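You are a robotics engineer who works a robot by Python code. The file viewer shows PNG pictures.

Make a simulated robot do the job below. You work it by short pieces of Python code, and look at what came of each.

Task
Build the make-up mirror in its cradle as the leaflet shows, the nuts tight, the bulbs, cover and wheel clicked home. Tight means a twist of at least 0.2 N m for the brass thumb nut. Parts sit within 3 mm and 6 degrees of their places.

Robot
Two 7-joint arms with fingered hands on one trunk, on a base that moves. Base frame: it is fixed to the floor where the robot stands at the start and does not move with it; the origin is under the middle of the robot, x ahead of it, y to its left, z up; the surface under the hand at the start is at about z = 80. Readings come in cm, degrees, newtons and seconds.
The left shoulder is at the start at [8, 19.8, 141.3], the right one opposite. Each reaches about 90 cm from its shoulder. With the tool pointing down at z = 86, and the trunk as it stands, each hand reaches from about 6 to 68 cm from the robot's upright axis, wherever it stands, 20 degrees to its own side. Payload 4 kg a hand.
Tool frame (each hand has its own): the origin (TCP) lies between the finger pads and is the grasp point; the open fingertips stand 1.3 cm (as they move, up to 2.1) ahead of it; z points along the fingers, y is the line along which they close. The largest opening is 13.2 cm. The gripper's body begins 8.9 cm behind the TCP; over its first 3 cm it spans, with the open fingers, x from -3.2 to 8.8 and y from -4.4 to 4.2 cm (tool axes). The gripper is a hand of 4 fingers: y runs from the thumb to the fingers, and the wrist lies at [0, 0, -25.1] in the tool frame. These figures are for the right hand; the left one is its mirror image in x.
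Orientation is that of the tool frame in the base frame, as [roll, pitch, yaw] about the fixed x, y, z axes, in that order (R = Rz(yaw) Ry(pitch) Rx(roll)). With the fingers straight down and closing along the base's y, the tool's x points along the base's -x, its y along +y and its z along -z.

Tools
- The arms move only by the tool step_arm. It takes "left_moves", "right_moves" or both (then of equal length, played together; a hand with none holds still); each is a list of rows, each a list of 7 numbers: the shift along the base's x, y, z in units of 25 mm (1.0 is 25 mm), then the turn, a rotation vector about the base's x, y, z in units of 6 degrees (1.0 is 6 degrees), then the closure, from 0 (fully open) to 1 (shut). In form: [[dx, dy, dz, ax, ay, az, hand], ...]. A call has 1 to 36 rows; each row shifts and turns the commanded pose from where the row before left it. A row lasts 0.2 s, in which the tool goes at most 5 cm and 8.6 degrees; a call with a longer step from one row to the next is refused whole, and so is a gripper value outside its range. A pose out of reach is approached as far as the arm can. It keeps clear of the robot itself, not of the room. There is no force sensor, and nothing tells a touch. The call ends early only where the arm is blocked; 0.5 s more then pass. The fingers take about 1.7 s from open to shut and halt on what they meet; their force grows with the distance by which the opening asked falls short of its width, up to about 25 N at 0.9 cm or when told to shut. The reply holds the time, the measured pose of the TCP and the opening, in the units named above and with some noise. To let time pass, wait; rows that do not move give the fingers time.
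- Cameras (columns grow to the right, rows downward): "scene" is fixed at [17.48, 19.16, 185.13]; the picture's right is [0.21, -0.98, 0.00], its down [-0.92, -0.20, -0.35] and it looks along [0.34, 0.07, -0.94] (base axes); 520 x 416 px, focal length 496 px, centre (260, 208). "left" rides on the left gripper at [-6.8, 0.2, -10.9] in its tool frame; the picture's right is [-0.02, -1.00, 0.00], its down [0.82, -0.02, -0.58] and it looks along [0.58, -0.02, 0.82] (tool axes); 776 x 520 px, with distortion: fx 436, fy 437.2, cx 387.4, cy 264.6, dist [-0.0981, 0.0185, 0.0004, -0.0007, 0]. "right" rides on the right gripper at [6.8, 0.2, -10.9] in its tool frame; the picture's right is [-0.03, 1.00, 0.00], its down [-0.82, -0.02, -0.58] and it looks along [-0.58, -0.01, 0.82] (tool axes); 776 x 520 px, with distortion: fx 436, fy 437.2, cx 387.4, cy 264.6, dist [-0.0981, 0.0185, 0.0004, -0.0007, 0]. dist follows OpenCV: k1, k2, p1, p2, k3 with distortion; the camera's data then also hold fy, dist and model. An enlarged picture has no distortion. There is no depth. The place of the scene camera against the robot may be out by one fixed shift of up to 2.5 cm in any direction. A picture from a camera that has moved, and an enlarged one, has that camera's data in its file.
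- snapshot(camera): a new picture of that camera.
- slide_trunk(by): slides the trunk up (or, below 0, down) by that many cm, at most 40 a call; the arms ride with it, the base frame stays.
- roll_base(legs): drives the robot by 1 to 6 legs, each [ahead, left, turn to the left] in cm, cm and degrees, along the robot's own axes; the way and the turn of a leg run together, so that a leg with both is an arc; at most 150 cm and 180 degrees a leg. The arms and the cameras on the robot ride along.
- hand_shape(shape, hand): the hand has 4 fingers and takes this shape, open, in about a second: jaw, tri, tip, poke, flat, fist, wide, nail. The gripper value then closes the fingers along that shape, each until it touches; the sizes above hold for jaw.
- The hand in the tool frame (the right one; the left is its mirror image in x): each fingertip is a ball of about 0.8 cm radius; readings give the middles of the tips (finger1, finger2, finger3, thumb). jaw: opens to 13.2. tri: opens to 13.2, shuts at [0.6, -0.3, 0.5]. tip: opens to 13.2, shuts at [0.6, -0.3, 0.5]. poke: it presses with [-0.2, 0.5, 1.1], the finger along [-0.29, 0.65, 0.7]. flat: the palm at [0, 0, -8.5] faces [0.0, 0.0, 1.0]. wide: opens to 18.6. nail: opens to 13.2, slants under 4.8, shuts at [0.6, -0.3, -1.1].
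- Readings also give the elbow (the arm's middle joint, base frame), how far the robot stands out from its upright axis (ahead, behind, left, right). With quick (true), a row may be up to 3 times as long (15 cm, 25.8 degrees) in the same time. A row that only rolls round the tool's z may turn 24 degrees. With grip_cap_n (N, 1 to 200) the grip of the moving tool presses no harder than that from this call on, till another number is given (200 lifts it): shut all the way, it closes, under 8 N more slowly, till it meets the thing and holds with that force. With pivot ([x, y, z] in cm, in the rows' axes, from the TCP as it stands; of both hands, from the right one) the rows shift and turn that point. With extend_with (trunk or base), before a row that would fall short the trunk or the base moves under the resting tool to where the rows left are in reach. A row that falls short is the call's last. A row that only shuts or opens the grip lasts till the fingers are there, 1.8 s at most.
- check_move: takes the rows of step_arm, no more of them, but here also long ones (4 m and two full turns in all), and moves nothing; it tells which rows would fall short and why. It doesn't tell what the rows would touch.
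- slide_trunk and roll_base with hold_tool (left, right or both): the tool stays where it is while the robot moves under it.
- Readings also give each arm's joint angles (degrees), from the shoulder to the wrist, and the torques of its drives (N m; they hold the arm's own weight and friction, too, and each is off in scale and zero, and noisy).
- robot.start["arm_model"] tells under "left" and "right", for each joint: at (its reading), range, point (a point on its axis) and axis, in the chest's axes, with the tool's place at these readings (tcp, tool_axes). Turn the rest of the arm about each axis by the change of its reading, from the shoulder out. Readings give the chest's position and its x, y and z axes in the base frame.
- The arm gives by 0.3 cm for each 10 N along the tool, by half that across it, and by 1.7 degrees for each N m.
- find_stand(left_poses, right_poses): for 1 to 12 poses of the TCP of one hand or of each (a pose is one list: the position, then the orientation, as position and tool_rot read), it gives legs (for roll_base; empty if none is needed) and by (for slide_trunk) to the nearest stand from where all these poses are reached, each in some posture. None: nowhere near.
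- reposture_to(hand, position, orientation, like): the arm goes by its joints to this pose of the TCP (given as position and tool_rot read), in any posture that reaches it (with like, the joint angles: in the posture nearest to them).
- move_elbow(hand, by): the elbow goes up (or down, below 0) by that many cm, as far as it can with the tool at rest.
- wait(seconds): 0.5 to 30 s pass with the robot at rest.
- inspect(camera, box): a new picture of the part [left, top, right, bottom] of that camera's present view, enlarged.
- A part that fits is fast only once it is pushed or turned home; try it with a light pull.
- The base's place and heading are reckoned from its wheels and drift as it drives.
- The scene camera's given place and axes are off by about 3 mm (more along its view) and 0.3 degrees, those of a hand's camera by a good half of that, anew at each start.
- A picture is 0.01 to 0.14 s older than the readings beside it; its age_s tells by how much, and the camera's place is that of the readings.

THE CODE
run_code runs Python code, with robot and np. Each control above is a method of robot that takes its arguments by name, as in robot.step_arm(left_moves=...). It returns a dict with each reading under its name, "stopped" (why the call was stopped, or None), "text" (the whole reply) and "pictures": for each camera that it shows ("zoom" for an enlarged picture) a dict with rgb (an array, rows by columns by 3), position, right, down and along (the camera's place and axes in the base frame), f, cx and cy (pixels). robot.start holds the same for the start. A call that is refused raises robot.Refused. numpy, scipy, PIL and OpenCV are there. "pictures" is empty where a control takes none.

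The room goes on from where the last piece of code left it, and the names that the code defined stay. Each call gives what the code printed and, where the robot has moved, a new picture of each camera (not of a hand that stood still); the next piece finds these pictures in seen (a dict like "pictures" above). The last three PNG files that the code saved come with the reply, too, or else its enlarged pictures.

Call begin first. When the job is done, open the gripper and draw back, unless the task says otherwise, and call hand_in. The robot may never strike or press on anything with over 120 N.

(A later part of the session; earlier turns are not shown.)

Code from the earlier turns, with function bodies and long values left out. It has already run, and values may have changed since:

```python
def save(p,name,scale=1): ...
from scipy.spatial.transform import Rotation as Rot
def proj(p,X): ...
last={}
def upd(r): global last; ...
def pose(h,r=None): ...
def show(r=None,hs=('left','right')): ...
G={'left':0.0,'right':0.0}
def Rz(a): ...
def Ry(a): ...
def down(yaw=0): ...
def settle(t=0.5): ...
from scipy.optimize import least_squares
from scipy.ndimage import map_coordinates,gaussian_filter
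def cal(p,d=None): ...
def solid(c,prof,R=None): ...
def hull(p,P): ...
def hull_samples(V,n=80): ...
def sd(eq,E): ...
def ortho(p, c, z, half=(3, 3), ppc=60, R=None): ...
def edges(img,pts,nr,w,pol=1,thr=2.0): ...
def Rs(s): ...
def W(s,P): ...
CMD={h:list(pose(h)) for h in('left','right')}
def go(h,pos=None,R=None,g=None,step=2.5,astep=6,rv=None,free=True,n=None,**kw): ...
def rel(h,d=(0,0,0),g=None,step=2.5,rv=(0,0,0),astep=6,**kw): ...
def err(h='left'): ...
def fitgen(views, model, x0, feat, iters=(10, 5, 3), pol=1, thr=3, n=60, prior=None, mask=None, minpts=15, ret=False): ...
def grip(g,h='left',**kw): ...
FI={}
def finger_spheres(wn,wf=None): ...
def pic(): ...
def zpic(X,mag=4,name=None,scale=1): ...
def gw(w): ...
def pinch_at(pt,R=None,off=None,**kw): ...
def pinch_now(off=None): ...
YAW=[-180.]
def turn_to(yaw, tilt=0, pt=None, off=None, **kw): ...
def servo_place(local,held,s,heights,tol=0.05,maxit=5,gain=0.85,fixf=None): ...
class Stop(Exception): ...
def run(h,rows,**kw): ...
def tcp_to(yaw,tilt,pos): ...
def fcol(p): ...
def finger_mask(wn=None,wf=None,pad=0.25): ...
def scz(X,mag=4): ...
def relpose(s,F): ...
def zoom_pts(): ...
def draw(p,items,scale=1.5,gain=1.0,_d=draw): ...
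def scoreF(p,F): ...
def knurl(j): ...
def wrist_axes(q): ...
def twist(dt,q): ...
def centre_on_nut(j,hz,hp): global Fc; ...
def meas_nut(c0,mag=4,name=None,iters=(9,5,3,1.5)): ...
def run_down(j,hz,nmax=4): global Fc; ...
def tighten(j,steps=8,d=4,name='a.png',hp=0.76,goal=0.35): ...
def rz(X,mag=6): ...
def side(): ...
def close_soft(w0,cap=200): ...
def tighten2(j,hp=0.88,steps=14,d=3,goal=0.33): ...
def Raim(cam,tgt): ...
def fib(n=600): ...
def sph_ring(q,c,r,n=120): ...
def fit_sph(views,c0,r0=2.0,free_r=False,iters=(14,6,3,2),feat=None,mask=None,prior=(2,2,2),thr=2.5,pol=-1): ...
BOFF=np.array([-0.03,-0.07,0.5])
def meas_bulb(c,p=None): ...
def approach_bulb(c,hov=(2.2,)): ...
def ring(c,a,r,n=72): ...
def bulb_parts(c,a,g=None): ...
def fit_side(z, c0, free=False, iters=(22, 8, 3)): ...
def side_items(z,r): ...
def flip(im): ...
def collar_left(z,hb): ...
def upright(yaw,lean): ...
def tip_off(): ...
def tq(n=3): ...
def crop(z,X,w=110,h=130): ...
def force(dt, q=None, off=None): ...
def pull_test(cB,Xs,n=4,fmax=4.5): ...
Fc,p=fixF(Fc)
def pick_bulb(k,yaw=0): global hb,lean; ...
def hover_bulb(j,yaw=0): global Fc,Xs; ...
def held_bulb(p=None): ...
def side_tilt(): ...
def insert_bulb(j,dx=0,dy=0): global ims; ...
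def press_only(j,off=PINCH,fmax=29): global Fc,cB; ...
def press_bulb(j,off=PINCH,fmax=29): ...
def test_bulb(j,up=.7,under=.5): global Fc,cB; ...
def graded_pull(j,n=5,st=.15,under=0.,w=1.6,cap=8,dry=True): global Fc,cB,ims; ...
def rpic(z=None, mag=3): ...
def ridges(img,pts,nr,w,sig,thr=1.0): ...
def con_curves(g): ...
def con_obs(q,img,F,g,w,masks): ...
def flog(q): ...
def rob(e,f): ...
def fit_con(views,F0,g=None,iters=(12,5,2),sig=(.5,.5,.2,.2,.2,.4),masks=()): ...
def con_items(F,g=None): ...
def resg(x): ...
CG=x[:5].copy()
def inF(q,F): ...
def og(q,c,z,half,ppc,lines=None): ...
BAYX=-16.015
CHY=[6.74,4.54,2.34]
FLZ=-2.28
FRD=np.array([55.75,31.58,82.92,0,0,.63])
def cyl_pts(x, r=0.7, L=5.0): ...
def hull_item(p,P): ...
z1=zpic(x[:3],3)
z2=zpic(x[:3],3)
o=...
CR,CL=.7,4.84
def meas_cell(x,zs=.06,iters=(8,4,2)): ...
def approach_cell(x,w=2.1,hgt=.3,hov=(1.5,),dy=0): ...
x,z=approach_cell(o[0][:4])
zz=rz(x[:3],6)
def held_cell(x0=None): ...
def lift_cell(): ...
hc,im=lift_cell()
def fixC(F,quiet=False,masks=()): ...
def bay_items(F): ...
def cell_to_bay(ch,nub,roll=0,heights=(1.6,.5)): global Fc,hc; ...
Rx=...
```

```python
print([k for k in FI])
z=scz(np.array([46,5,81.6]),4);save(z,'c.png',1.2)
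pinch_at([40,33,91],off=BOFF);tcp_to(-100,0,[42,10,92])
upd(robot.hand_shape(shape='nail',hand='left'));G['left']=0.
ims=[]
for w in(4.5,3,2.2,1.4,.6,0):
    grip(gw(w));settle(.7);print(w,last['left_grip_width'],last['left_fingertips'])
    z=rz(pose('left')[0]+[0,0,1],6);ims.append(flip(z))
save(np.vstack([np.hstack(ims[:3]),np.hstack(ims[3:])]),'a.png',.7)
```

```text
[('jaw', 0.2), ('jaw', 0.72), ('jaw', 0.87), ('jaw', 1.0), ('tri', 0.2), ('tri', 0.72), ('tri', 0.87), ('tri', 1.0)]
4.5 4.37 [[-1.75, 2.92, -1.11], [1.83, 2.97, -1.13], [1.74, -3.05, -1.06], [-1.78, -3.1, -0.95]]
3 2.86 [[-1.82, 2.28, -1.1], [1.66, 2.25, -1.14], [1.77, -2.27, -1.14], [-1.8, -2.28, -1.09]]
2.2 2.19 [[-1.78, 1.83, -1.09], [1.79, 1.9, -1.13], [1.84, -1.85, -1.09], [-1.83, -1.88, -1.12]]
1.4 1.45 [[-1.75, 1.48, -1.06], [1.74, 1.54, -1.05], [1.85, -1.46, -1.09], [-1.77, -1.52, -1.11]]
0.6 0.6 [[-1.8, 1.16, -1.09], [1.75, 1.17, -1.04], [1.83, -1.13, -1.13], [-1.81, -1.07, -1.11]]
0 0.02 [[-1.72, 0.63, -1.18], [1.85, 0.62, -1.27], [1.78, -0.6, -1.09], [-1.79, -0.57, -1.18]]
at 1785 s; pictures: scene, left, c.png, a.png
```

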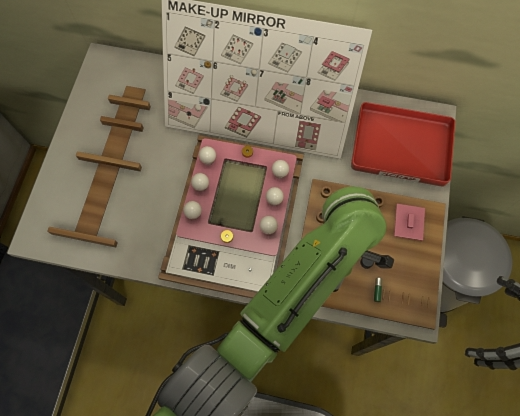

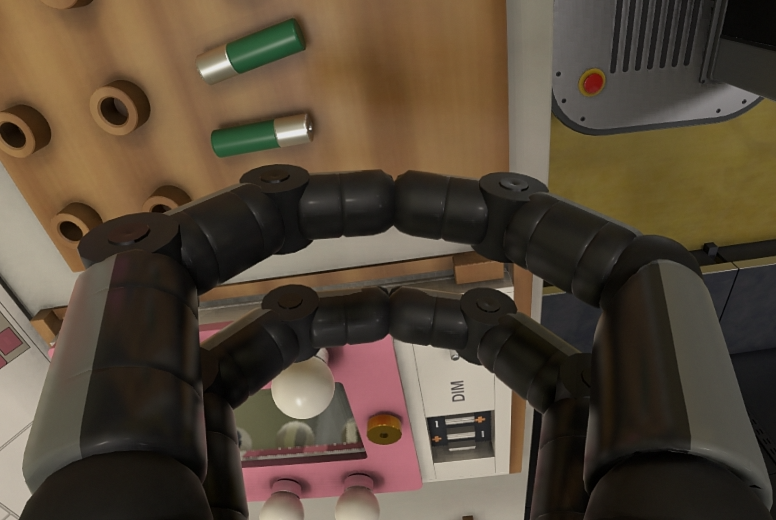

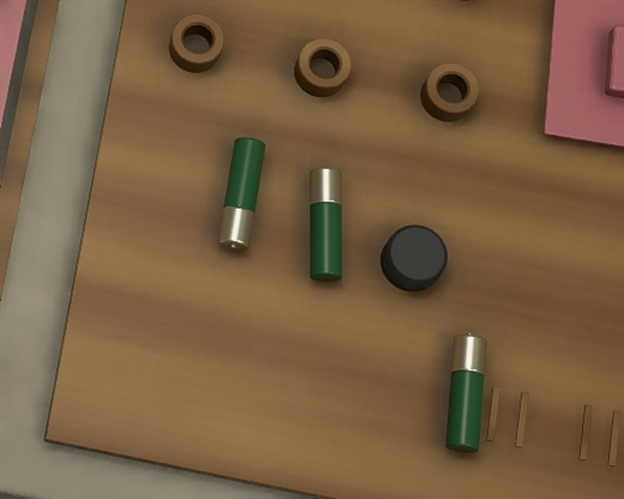

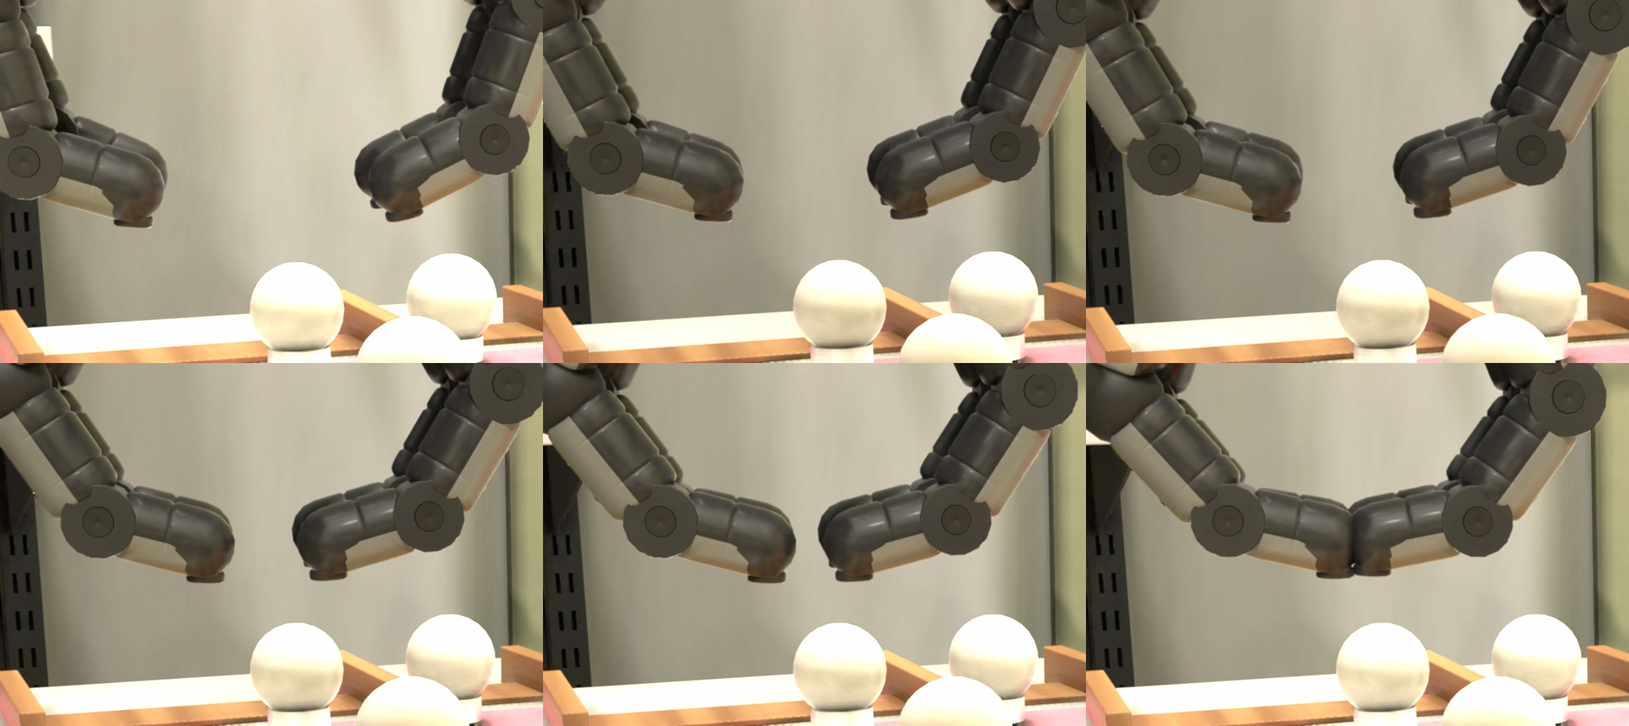

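```python
_fs_jaw=finger_spheres
def finger_spheres(wn,wf=None):
    if last['left_shape']!='nail': return _fs_jaw(wn,wf)
    wf=wn if wf is None else wf;out=[]
    for x,w in((-1.8,wn),(1.8,wf)):
        for sgn in(1,-1):
            t=np.array([sgn*(w/2+.8),-1.1]);a=t+[sgn*2.43,-.6];b=t+[sgn*3.9,-3.6]
            for s in np.linspace(0,1,8): out.append([x,*(t+(a-t)*s),0.8+(0.2 if s>.8 else 0)])
            for s in np.linspace(0,1,8)[1:]: out.append([x,*(a+(b-a)*s),0.95])
    return np.array(out)
def shape(s):
    upd(robot.hand_shape(shape=s,hand='left'));G['left']=0.
shape('jaw');tcp_to(0,0,[44.5,4,91]);settle(.7)
e1=np.mean([(settle(.5),err()[0])[1] for i in range(3)],0);p=pic();p['position']=p['position']+e1;p['cmd']=(p['cmd'][0]+e1,p['cmd'][1])
CE=[np.array(v,float) for v in([48.1,9.4,81.6,0],[47.9,5.55,81.6,8.7],[41.75,-1.5,81.6,2])]
for k in range(3):
    o=fitgen([p],lambda x:[cyl_pts(x,CR,CL)],CE[k],fcol,iters=(14,6,3),pol=0,prior=(1,1,.03,8),mask=finger_mask(),ret=True);print(k,o);CE[k]=o[0]
wm=lambda x:[solid([x[0],x[1],80.9],[(x[2],0),(x[2],x[3]-.1),(x[2]-.1,x[3])])]
o=fitgen([p],wm,[46.9,1.6,1.45,1.7],fcol,iters=(12,6,3),pol=0,prior=(1,1,.2,.1),ret=True);print(o);WH=o[0]
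im=ortho(p,(44.5,3),81,(8,9),50);print(im.shape)
save(draw(p,[hull_item(p,cyl_pts(x,CR,CL)) for x in CE]+[hull_item(p,wm(WH)[0])],1.3),'a.png');save(og(p,(44.5,3),81,(8,9),50),'b.png')
```

```text
0 (array([48.34,  9.48, 81.6 , -0.21]), 0.33, 37)
1 (array([47.75,  5.63, 81.6 ,  8.51]), 0.26, 50)
2 (array([41.62, -1.46, 81.59,  3.13]), 0.32, 49)
(array([47.06,  1.61,  1.32,  1.63]), 0.14, 60)
(801, 901, 3)
at 1791 s; pictures: scene, left, a.png, b.png
```

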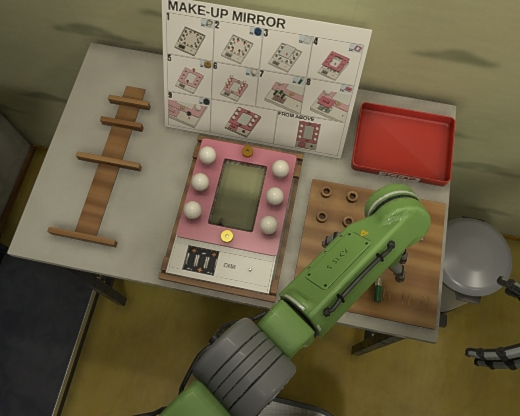

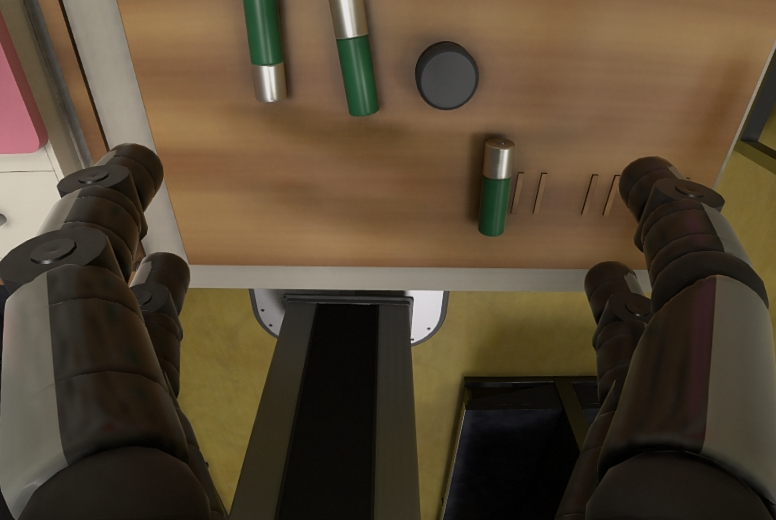

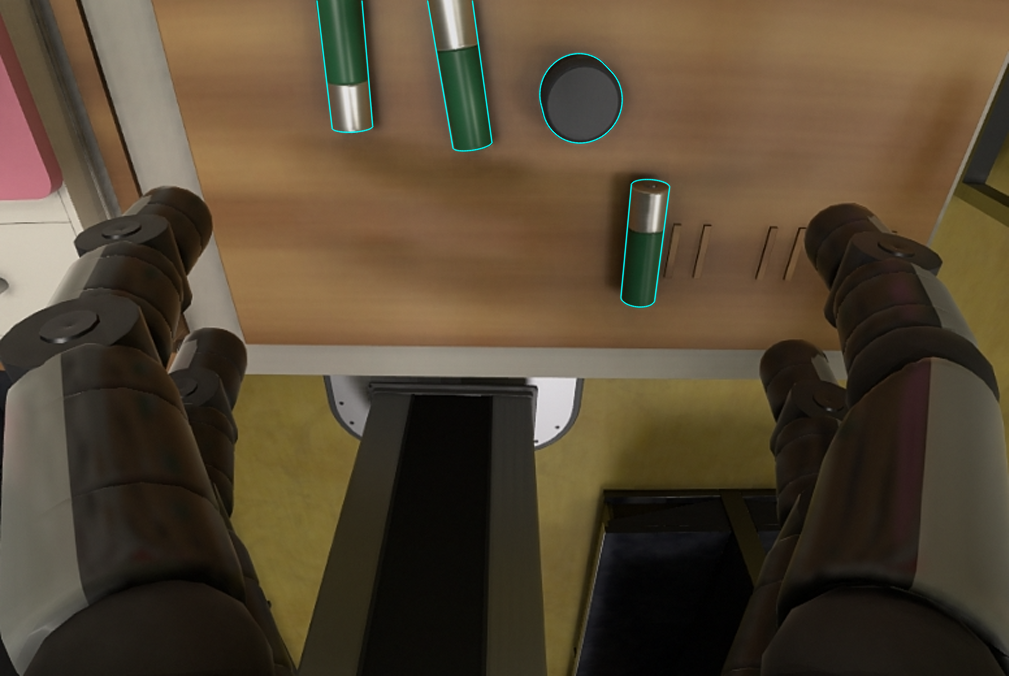

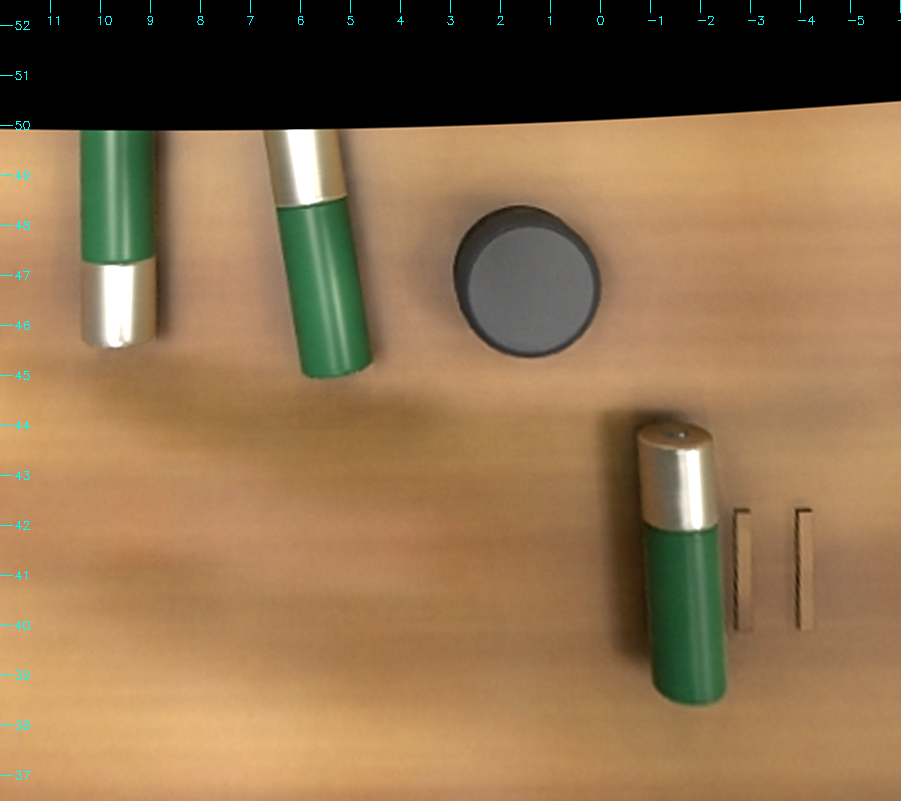

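```python
def shift_cell(x,d,dyaw=0):
    grip(gw(1.5),grip_cap_n=5);settle(.5);grip(gw(.95));settle(.6)
    rel('left',[0,0,.12],free=False)
    go('left',CMD['left'][0]+np.r_[d,0],Rz(dyaw)@CMD['left'][1],step=.6,astep=2,free=False);YAW[0]+=dyaw
    rel('left',[0,0,-.12],free=False);settle(.5)
    grip(gw(1.5));settle(.6);x=x+[d[0],d[1],0,dyaw]
    x1,e,n,z=meas_cell(x);print('after shift',x1,e,n)
    grip(gw(2.2));settle(1);rel('left',[0,0,3],step=.6);settle(1)
    x2,e,n,z=meas_cell(x1,iters=(14,6,3));print('free',x2,e,n);return x2,z
grip(gw(2.1));x=CE[0].copy();turn_to(x[3],0,x[:3]+[0,0,4],off=BOFF)
x,z=approach_cell(x)
x,z=shift_cell(x,[-.5,3.0]);save(draw(z,[hull_item(z,cyl_pts(x,CR,CL))],.8),'a.png')
```

```text
hover [48.51  9.43 81.68 -1.42] 1.1 67
 at [48.61  9.32 81.77  0.29] 0.7 117 resid [ 0.1  -0.11  0.09] board-frame z 81.75
 at [48.59  9.37 81.87  0.67] 0.22 115 resid [-0.01  0.03  0.12] board-frame z 81.8
 at [48.7   9.31 81.87  0.56] 0.12 103 resid [ 0.12 -0.05  0.02] board-frame z 81.93
 at [48.68  9.29 81.86  0.43] 0.17 108 resid [ 0.   -0.03 -0.01] board-frame z 81.93
after shift [48.22 12.2  81.81 -0.37] 0.09 75
free [48.22 12.21 81.65 -0.32] 0.23 116
at 1815 s; pictures: scene, left, a.png
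```

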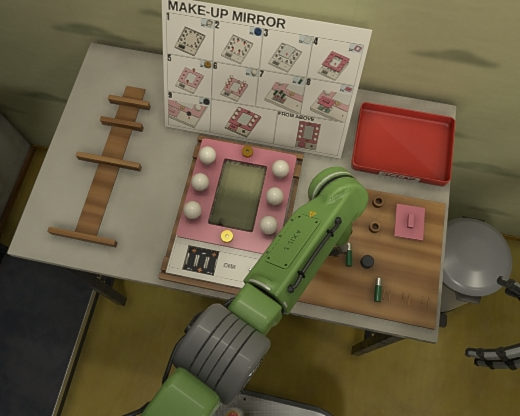

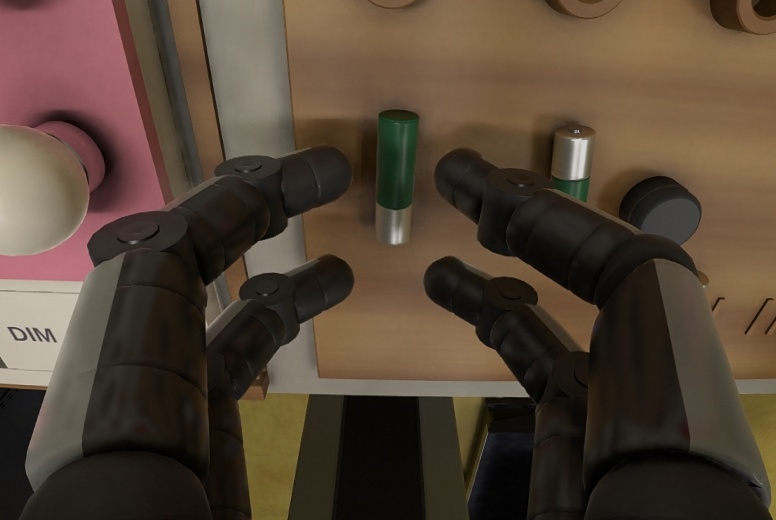

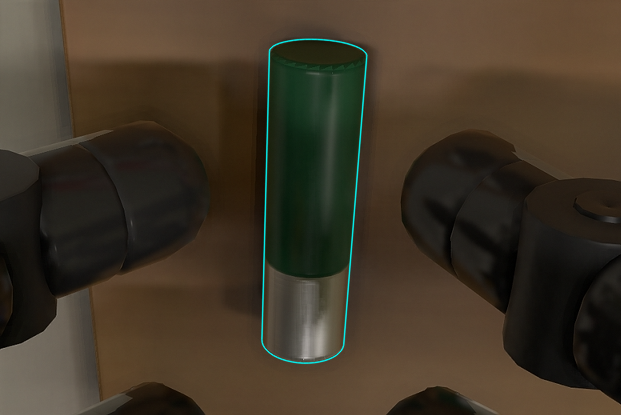

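```python
NOFF=np.array([0,-.03,-.85])
def ez(n=2): return np.mean([(settle(.5),err()[0][2])[1] for i in range(n)])
def approach_cell(x,w=2.1,hgt=.3,hov=(1.5,),dy=0,dx=0,off=BOFF):
    x=np.array(x,float);grip(gw(w));o=lambda x:Rz(x[3])@[dx,dy,0]
    for hv in hov:
        turn_to(x[3],0,x[:3]+o(x)+[0,0,hv],off=off,step=1);settle();x[2]=81.6-ez()
        x,e,n,z=meas_cell(x,zs=.005,iters=(12,5,2));print(' hover',x,e,n)
    for it in range(3):
        tg=x[:3]+[0,0,hgt]+o(x);d=tg-pinch_now(off)
        turn_to(x[3],0,pinch_now(off)+d*(1 if it==0 else .8),off=off,step=.4);settle();x[2]=81.6-ez()
        x,e,n,z=meas_cell(x,zs=.005);d=x[:3]+[0,0,hgt]+o(x)-pinch_now(off);print(' at',x,e,n,'resid',d)
        if np.abs(d).max()<.1: break
    return x,z
def touch_down(st=.12,n=7,f0=1.2,off=NOFF):
    t0=tq(2)
    for k in range(n):
        rel('left',[0,0,-st],step=st,free=False);f=force(tq(1)-t0,off=off);print('  down',k,f,round(pose('left')[0][2],2))
        if f[2]<-f0: return True
    return False
rel('left',[0,0,3]);shape('nail')
x,z=approach_cell(x,w=2.4,hgt=.35,hov=(3,1.5),off=NOFF);touch_down()
x[2]=81.6-ez();x,e,n,z=meas_cell(x,zs=.005);print((x[:3]-CMD['left'][0])@CMD['left'][1],e,n,last['left_fingertips'])
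save(draw(z,[hull_item(z,cyl_pts(x,CR,CL))],1.),'a.png');save(flip(rz(x[:3],6)),'b.png')
```

```text
hover [48.1  12.24 81.62 -0.11] 0.69 116
 hover [48.14 12.26 81.57 -0.04] 0.53 115
 at [48.11 12.26 81.45 -0.01] 0.12 66 resid [-0.03 -0.   -0.12]
 at [48.23 12.26 81.63  0.06] 0.48 101 resid [0.12 0.01 0.15]
 at [48.25 12.16 81.62 -0.29] 0.62 101 resid [ 0.04 -0.1   0.02]
  down 0 [-0.66 -0.07  0.22] 80.95
  down 1 [ 0.26 -0.21 -0.18] 80.85
  down 2 [ 0.14 -0.18 -0.24] 80.63
  down 3 [ 0.29 -0.07 -0.32] 80.54
  down 4 [ 0.03 -0.17  0.06] 80.63
  down 5 [ 0.05  0.1  -0.91] 80.39
  down 6 [ 0.39  0.47 -3.72] 80.38
[ 0.1  -0.14 -1.23] 0.36 96 [[-1.82, 1.94, -1.07], [1.78, 2.0, -1.11], [1.83, -2.06, -1.09], [-1.84, -2.02, -1.06]]
at 1841 s; pictures: scene, left, a.png, b.png
```

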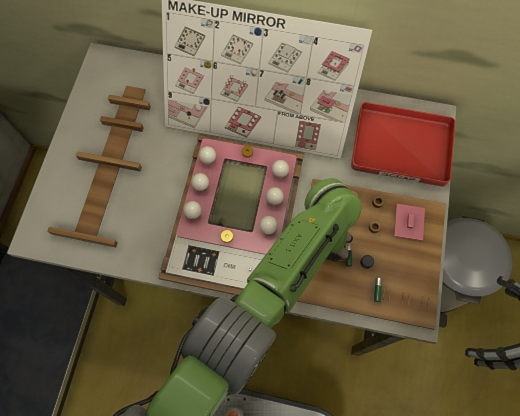

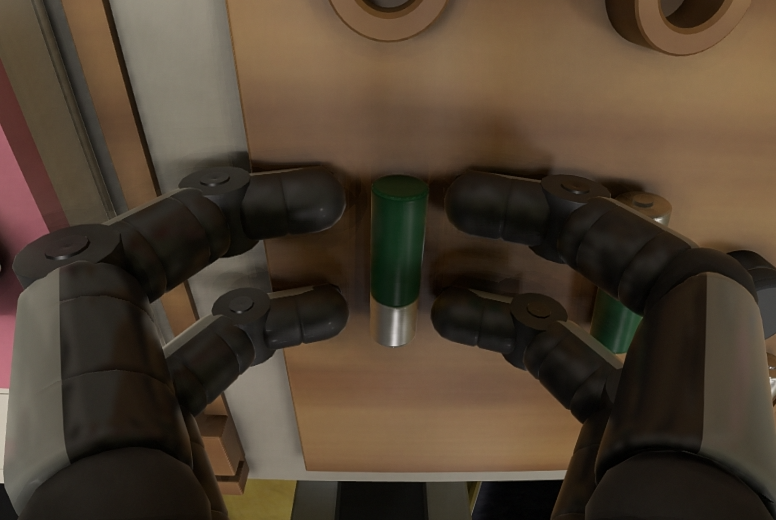

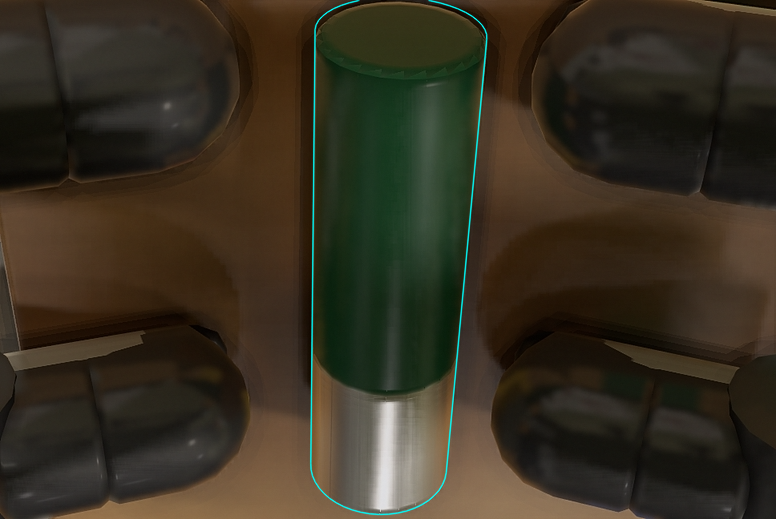

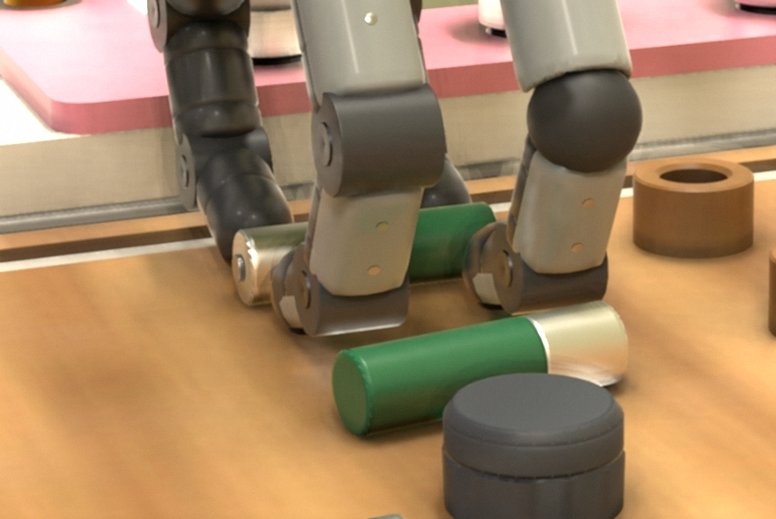

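```python
def held_cell(x0=None):
    P,R=CMD['left'];x0=np.array([0,-.03,-.95,0,0]) if x0 is None else x0
    z=zpic(P+R@x0[:3],2.6);model=lambda x:[cyl_pts(x,CR,CL)@R.T+P]
    o=fitgen([z],model,x0,fcol,iters=(10,4,2),pol=0,prior=(.3,.3,.15,2,1.5),mask=finger_mask(pad=.06),ret=True,n=140,thr=2)
    if o is None: raise Stop('no cell in the hand')
    return o[0],o[1],o[2],draw(z,[hull_item(z,model(o[0])[0])],1.)
rel('left',[0,0,.08],free=False);grip(1.0,grip_cap_n=5);settle(1.5);print(last['left_grip_width'],last['left_fingertips'])
rel('left',[0,0,1.6],step=.8,free=False);settle(.5)
for k in range(3):
    hc,e,n,im=held_cell();print('held',hc,e,n,last['left_grip_width'],last['left_fingertips']);settle(2.5)
save(im,'a.png');save(flip(rz(pinch_now(NOFF),6)),'b.png')
```

```text
1.1 [[-1.82, 1.14, -1.1], [1.8, 1.32, -1.11], [1.75, -1.29, -1.09], [-1.79, -1.34, -1.08]]
held [-0.07 -0.07 -1.33  1.71  0.04] 0.25 60 1.1 [[-1.82, 1.14, -1.1], [1.8, 1.32, -1.11], [1.75, -1.29, -1.09], [-1.79, -1.34, -1.08]]
held [-0.03 -0.07 -1.32  1.7  -0.68] 0.31 57 1.1 [[-1.82, 1.14, -1.1], [1.8, 1.32, -1.11], [1.75, -1.29, -1.09], [-1.79, -1.34, -1.08]]
held [-0.04 -0.06 -1.33  1.28 -0.38] 0.28 55 1.14 [[-1.82, 1.14, -1.1], [1.8, 1.32, -1.11], [1.75, -1.29, -1.09], [-1.79, -1.34, -1.08]]
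at 1853 s; pictures: scene, left, a.png, b.png
```

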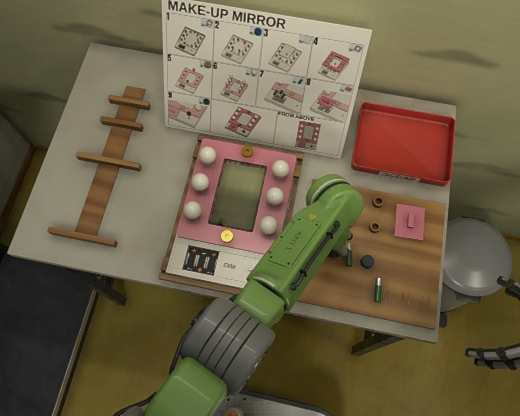

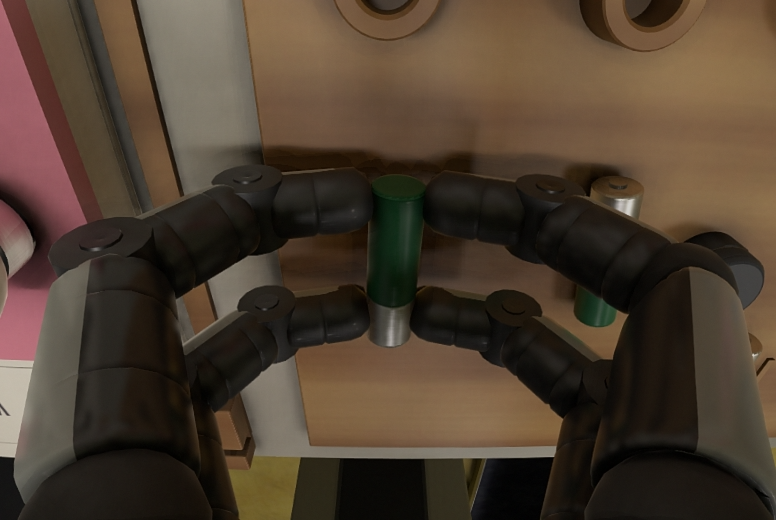

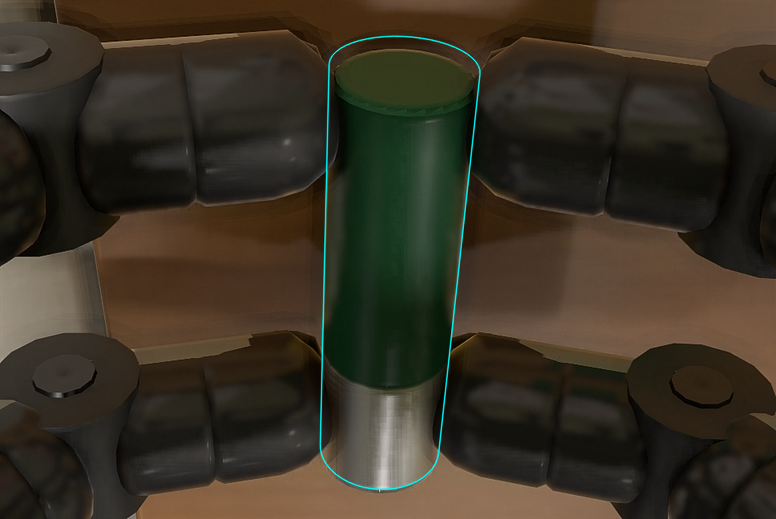

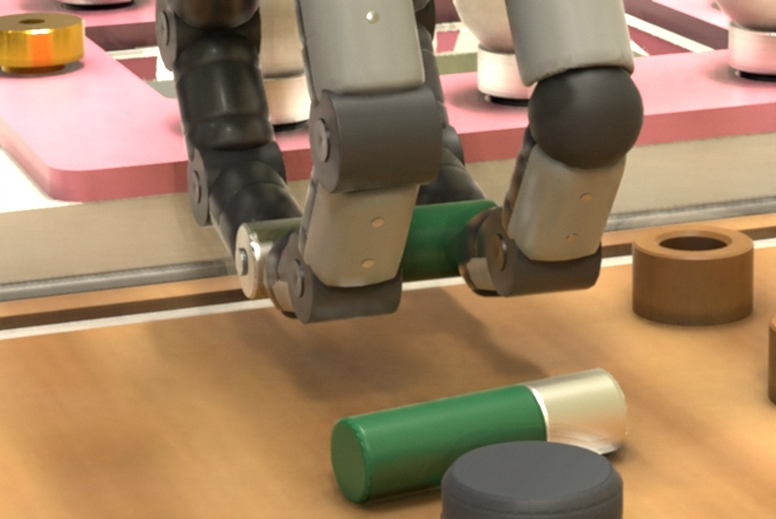

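```python
def fgreen(q):
    a=gaussian_filter(q['rgb'].astype(float),(.8,.8,0));return np.log((a[...,1]+14)/(a[...,0]+14))*100
SB=[.95]
def cell_model(c,a,n=48):
    return np.vstack([ring(c+a*s,a,r,n)[0] for s,r in((-2.45,.63),(-2.38,.7),(2.38,.7),(2.45,.63))])
def fit_cell(views,pose_of,x0,prior,iters=(12,5,2),mask=None,free_sb=False):
    # pose_of(x)->(centre, axis from the green to the silver end)
    views=[cal(q) for q in views];I=[fgreen(q) for q in views];x=np.r_[x0,SB[0]];x00=x.copy();prior=np.r_[prior,1 if free_sb else 1e-4]
    for w in iters:
        c,a=pose_of(x[:-1]);obs=[]
        for q,im in zip(views,I):
            V,eq=hull(q,cell_model(c,a));pts,nr=hull_samples(V,200)
            ua,ub=proj(q,c-a*2.45),proj(q,c+a*x[-1]);m=((pts-ua)@(ub-ua))/((ub-ua)@(ub-ua))<.85
            X,N=ring(c+a*x[-1],a,.7,120);v=q['position']-c;v-=a*(v@a);v/=np.linalg.norm(v);ii=np.where(N@v>.45)[0]
            uv=proj(q,X[ii]);t=proj(q,X[ii]+.01*np.cross(N[ii],a))-uv;t/=np.linalg.norm(t,axis=1)[:,None];n2=np.c_[t[:,1],-t[:,0]];n2*=np.sign(np.sum(n2*(proj(q,X[ii]+.01*a)-uv),1))[:,None]
            pts,nr=pts[m],nr[m]
            if mask is not None:
                m=mask(pts,nr,q);pts,nr=pts[m],nr[m];m=mask(uv,n2,q);uv,n2,ii=uv[m],n2[m],ii[m]
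            ww=w*max(1,q['f']/700);E=edges(im,pts,nr,ww,-1,2.)[0] if len(pts) else np.zeros((0,2))
            E2,o2,_=edges(im,uv,n2,ww,-1,2.) if len(uv) else (np.zeros((0,2)),np.zeros(0,bool),0)
            obs.append((q,E,ii[o2],n2[o2],E2))
        if sum(len(o[1]) for o in obs)<15: raise Stop('cell not found')
        def raw(xx):
            c,a=pose_of(xx[:-1]);out=[]
            for q,E,ii,n2,E2 in obs:
                if len(E): out.append(sd(hull(q,cell_model(c,a))[1],E))
                if len(ii)>1: out.append(np.sum((proj(q,ring(c+a*xx[-1],a,.7,120)[0][ii])-E2)*n2,1))
            return np.concatenate(out)
        x=least_squares(lambda xx:np.r_[rob(raw(xx),max(.7,w/3)),(xx-x00)/prior],x,x_scale=.1,max_nfev=20).x
    e=raw(x);return (x if free_sb else x[:-1]),round(float(np.median(np.abs(e))),2),len(e)
def cell_items(q,c,a): return [hull_item(q,cell_model(c,a)),('poly',ring(c+a*SB[0],a,.7,60)[0],1)]
axis=lambda yaw,pitch=0:Rz(yaw)@Ry(pitch)@np.array([1.,0,0])
for zz,xx in((z1,[47.9,9.2,81.6,8.5]),(z2,[47.94,9.33,81.6,8.5])):
    print(fit_cell([zz],lambda x:(x[:3],-axis(x[3])),np.array(xx),[1,1,1,5],free_sb=True))
```

```text
(array([47.83,  9.21, 81.42,  8.29,  0.88]), 0.41, 156)
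(array([47.84,  9.32, 81.39,  8.36,  0.87]), 0.58, 157)
at 1853 s; pictures: none, as the robot has not moved
```

```python
SB[0]=.88;CZ=81.42;NUB=[-1]   # NUB: +1 if the silver end points ahead
def held_cell(x0=None):
    P,R=CMD['left'];x0=np.array([0,-.05,-1.0,0,0]) if x0 is None else x0
    z=zpic(P+R@x0[:3],2.6);po=lambda x:(P+R@x[:3],-NUB[0]*(R@axis(x[3],x[4])))
    o,e,n=fit_cell([z],po,x0,[.5,.5,.3,3,2],mask=finger_mask(pad=.0))
    return o,e,n,draw(z,cell_items(z,*po(o)),1.)
def meas_cell(x,zs=.05,iters=(12,5,2)):
    z=zpic(x[:3],2.6);o,e,n=fit_cell([z],lambda x:(x[:3],NUB[0]*axis(x[3])),x,[1,1,zs,6],iters=iters,mask=finger_mask(pad=.05));return o,e,n,z
hc,e,n,im=held_cell();print(hc,e,n);save(im,'b.png',.8)
def cell_to_bay(ch,heights=(1.6,.6)):
    global Fc,hc
    p0=pinch_now(NOFF);pinch_at([p0[0],p0[1],84.5],off=NOFF,step=.8);pinch_at([41,p0[1],85],off=NOFF,step=1.5);pinch_at([40,14,87],off=NOFF,step=1.5)
    Ft=FRD.copy();Ft[:3]-=err()[0];loc=[BAYX-.05*NUB[0],CHY[ch]]
    turn_to(FRD[5]+hc[3],0,W(Ft,[*loc,4]),off=hc[:3],step=1.5)
    pinch_at(W(Ft,[*loc,3]),off=hc[:3],step=1);settle(.7);show(hs=('left',))
    Fc,p=fixC(Ft);hc,e,n,im=held_cell(hc);print('held',hc,e,n)
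    Fc,off=servo_place(loc,lambda:hc[:3],Fc,heights,tol=.06,maxit=5,fixf=fixC)
    hc,e,n,im=held_cell(hc);print('held',hc,e,n)
    a=CMD['left'][1]@axis(hc[3],hc[4])*-1;print('cell yaw against the bay',np.degrees(np.arctan2(a[1],a[0]))-Fc[5],'pitch',np.degrees(a[2]))
    z=zpic(W(Fc,[loc[0]+.5,loc[1],-.5]),2.2);return draw(z,bay_items(Fc),1.4,1.3)
save(cell_to_bay(1),'a.png')
```

```text
[ 0.08 -0.07 -1.25  0.96 -4.78] 0.26 100
left [39.74, 36.05, 84.77] [-179.9, -0.1, -178.4] w 1.07 q [6.9, -30.0, 92.5, 21.1, 31.1, -100.5, 115.8]
t 1861.2 stopped None
console [39.98 35.22 82.81] [0.06 0.02 0.7 ] guess [39.89 35.21 82.77] 0.07 [128  22  25  14]
held [ 0.2  -0.04 -1.09 -2.47 -3.58] 0.53 67
 h 1.6 resid [-0.09  0.05 -0.09]
 h 0.6 resid [-0.03  0.01  0.06]
held [ 0.12 -0.07 -1.19  1.25 -5.59] 0.31 99
cell yaw against the bay -0.35594431516379055 pitch 5.581830674960199
at 1864 s; pictures: scene, left, b.png, a.png
```

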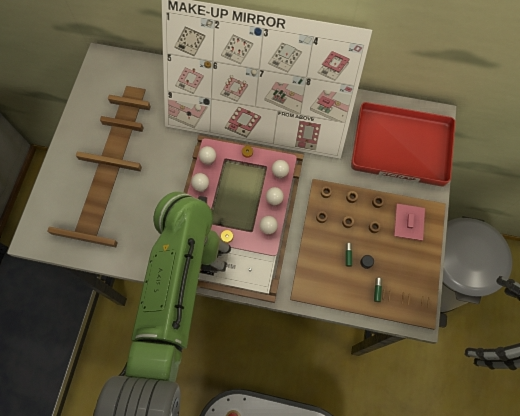

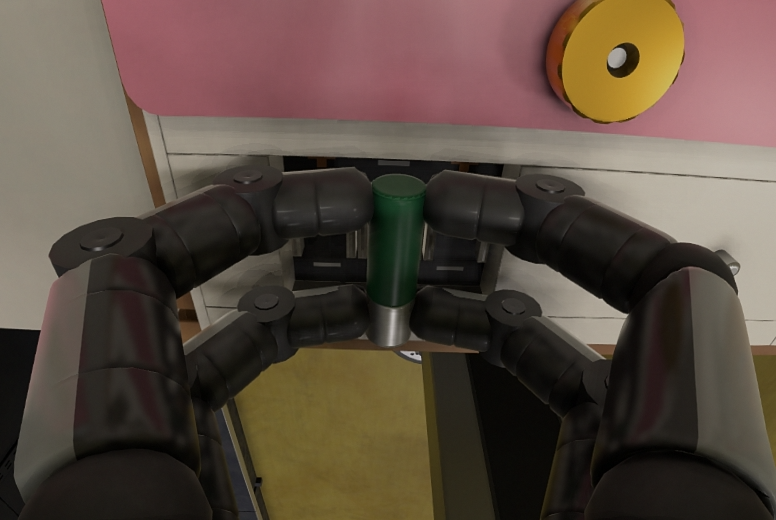

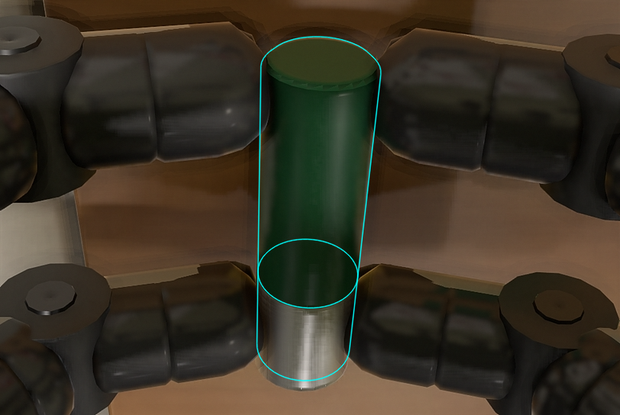

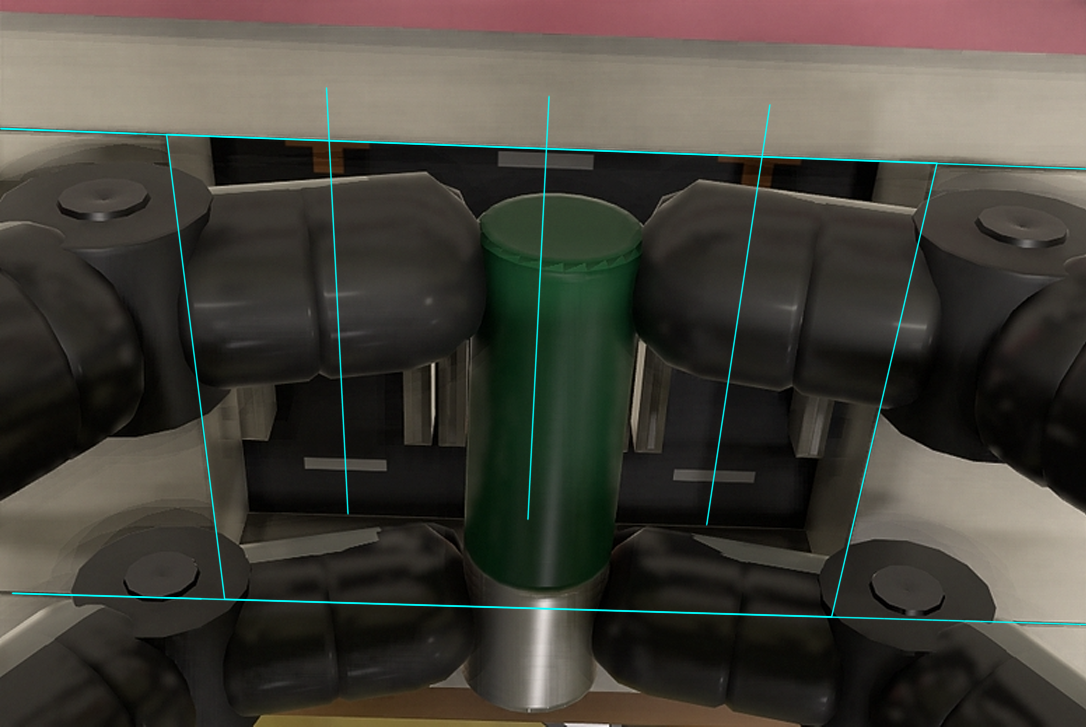

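```python
def held_cell(x0=None):
    P,R=CMD['left'];x0=np.array([0,-.05,-1.0,0,0]) if x0 is None else np.r_[x0[:2],-1.0,x0[3],0]
    z=zpic(P+R@x0[:3],2.6);po=lambda x:(P+R@x[:3],-NUB[0]*(R@axis(x[3],x[4])))
    o,e,n=fit_cell([z],po,x0,[.5,.5,.3,2,.05],mask=finger_mask(pad=.0))
    return o,e,n,draw(z,cell_items(z,*po(o)),1.,1.5)
for k in range(2): hc,e,n,im=held_cell(hc);print(hc,e,n)
save(im,'b.png',1.2)
Fc,p=fixC(Fc);print('cell in frame axes',relpose(Fc,np.r_[pinch_now(hc[:3]),0,0,0])[:3],'want',BAYX+.05,CHY[1])
```

```text
[ 0.26 -0.08 -1.01  1.74 -0.  ] 0.37 82
[ 0.25 -0.09 -1.02  1.91 -0.  ] 0.27 84
console [39.86 35.28 82.79] [ 0.05 -0.02  0.7 ] guess [39.95 35.34 82.73] 0.09 [106   7  10   0]
cell in frame axes [-15.99   4.49   0.46] want -15.965 4.54
at 1864 s; pictures: b.png
```

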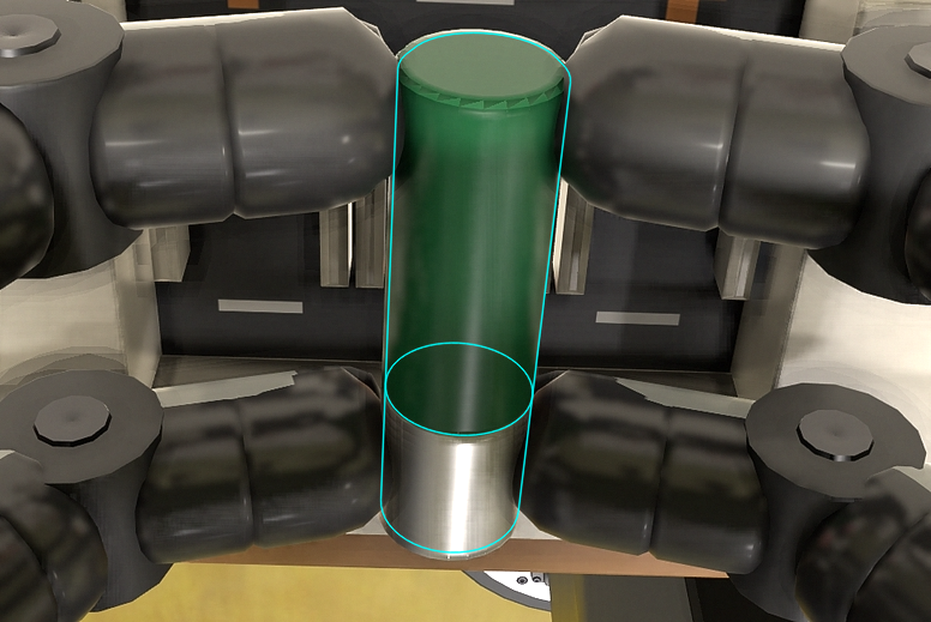

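```python
def lower_cell(ch,h=-.12):
    global Fc
    loc=[BAYX-.05*NUB[0],CHY[ch]];t0=tq(2)
    for it in range(5):
        cur=relpose(Fc,np.r_[pinch_now(hc[:3]),0,0,0])[:3];d=np.r_[loc,h]-cur;print(' cell at',cur)
        if np.abs(d[:2]).max()<.07 and d[2]>-.08: break
        d[2]=max(d[2],-.3);d[:2]*=.8
        rel('left',Rs(Fc)@d,step=.2,free=False);f=force(tq(1)-t0,off=NOFF);Fc,p=fixC(Fc,True);print('  f',f)
        if f[2]<-2: break
    z=zpic(W(Fc,[loc[0]+1,loc[1],-.5]),2.4);return draw(z,bay_items(Fc)[:1],1.4,1.5)
save(lower_cell(1),'a.png')
```

```text
cell at [-15.99   4.49   0.46]
  f [ 0.23 -0.03 -0.13]
 cell at [-15.98   4.54   0.08]
  f [ 0.18 -0.09 -0.29]
 cell at [-16.     4.58  -0.08]
at 1867 s; pictures: scene, left, a.png
```

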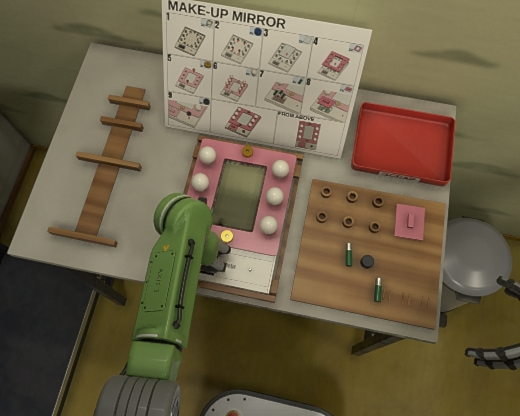

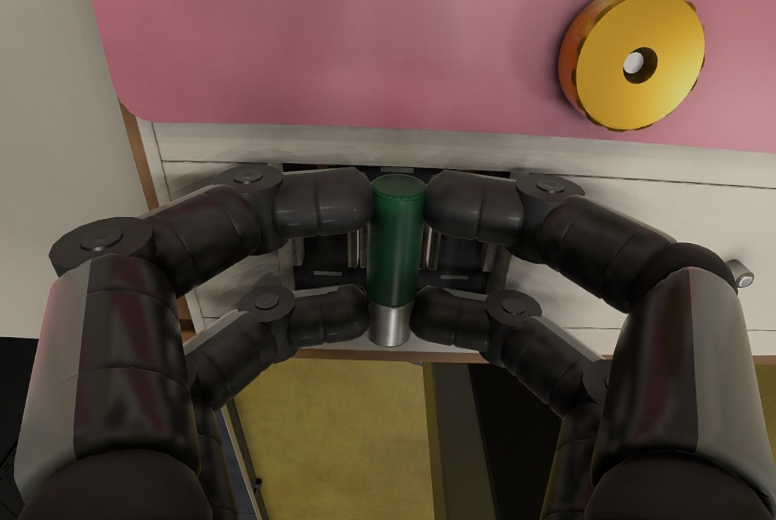

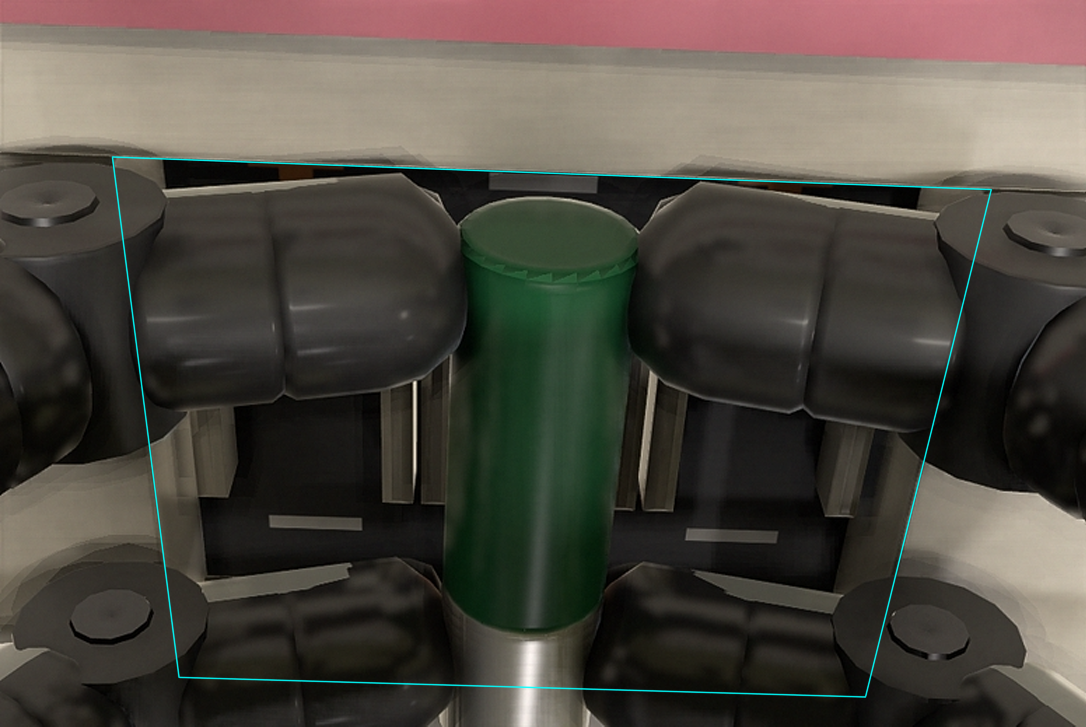

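```python
def open_slow(w0=.8,w1=2.5,n=14):
    run('left',[[0,0,0,0,0,0,gw(w0)]]+[[0,0,0,0,0,0,gw(w)] for w in np.linspace(w0,w1,n)]);settle(.8)
def look_bay(up=4):
    global Fc
    rel('left',[0,0,1],step=.5,free=False);rel('left',[0,0,up-1],step=1);grip(gw(4.6));settle(.8);Fc,p=fixC(Fc,True)
    return zpic(W(Fc,[BAYX,4.54,-1.2]),2.8)
def cell_in_bay(z,ch,nub):
    po=lambda x:(W(Fc,x[:3]),nub*(Rs(Fc)@axis(x[3],x[4])))
    o,e,n=fit_cell([z],po,np.array([BAYX-.05*nub,CHY[ch],FLZ+.7,0,0]),[.5,.5,.1,3,.1],mask=finger_mask(pad=.05))
    print('channel',ch,'off',o[:3]-[BAYX-.05*nub,CHY[ch],FLZ+.7],o[3:],e,n);return cell_items(z,*po(o))
open_slow();z=look_bay();save(draw(z,cell_in_bay(z,1,-1)+bay_items(Fc)[:1],1.4,1.4),'a.png')
```

```text
channel 1 off [-0.31  0.02 -0.25] [ 0.53 -0.01] 0.46 140
at 1874 s; pictures: scene, left, a.png
```

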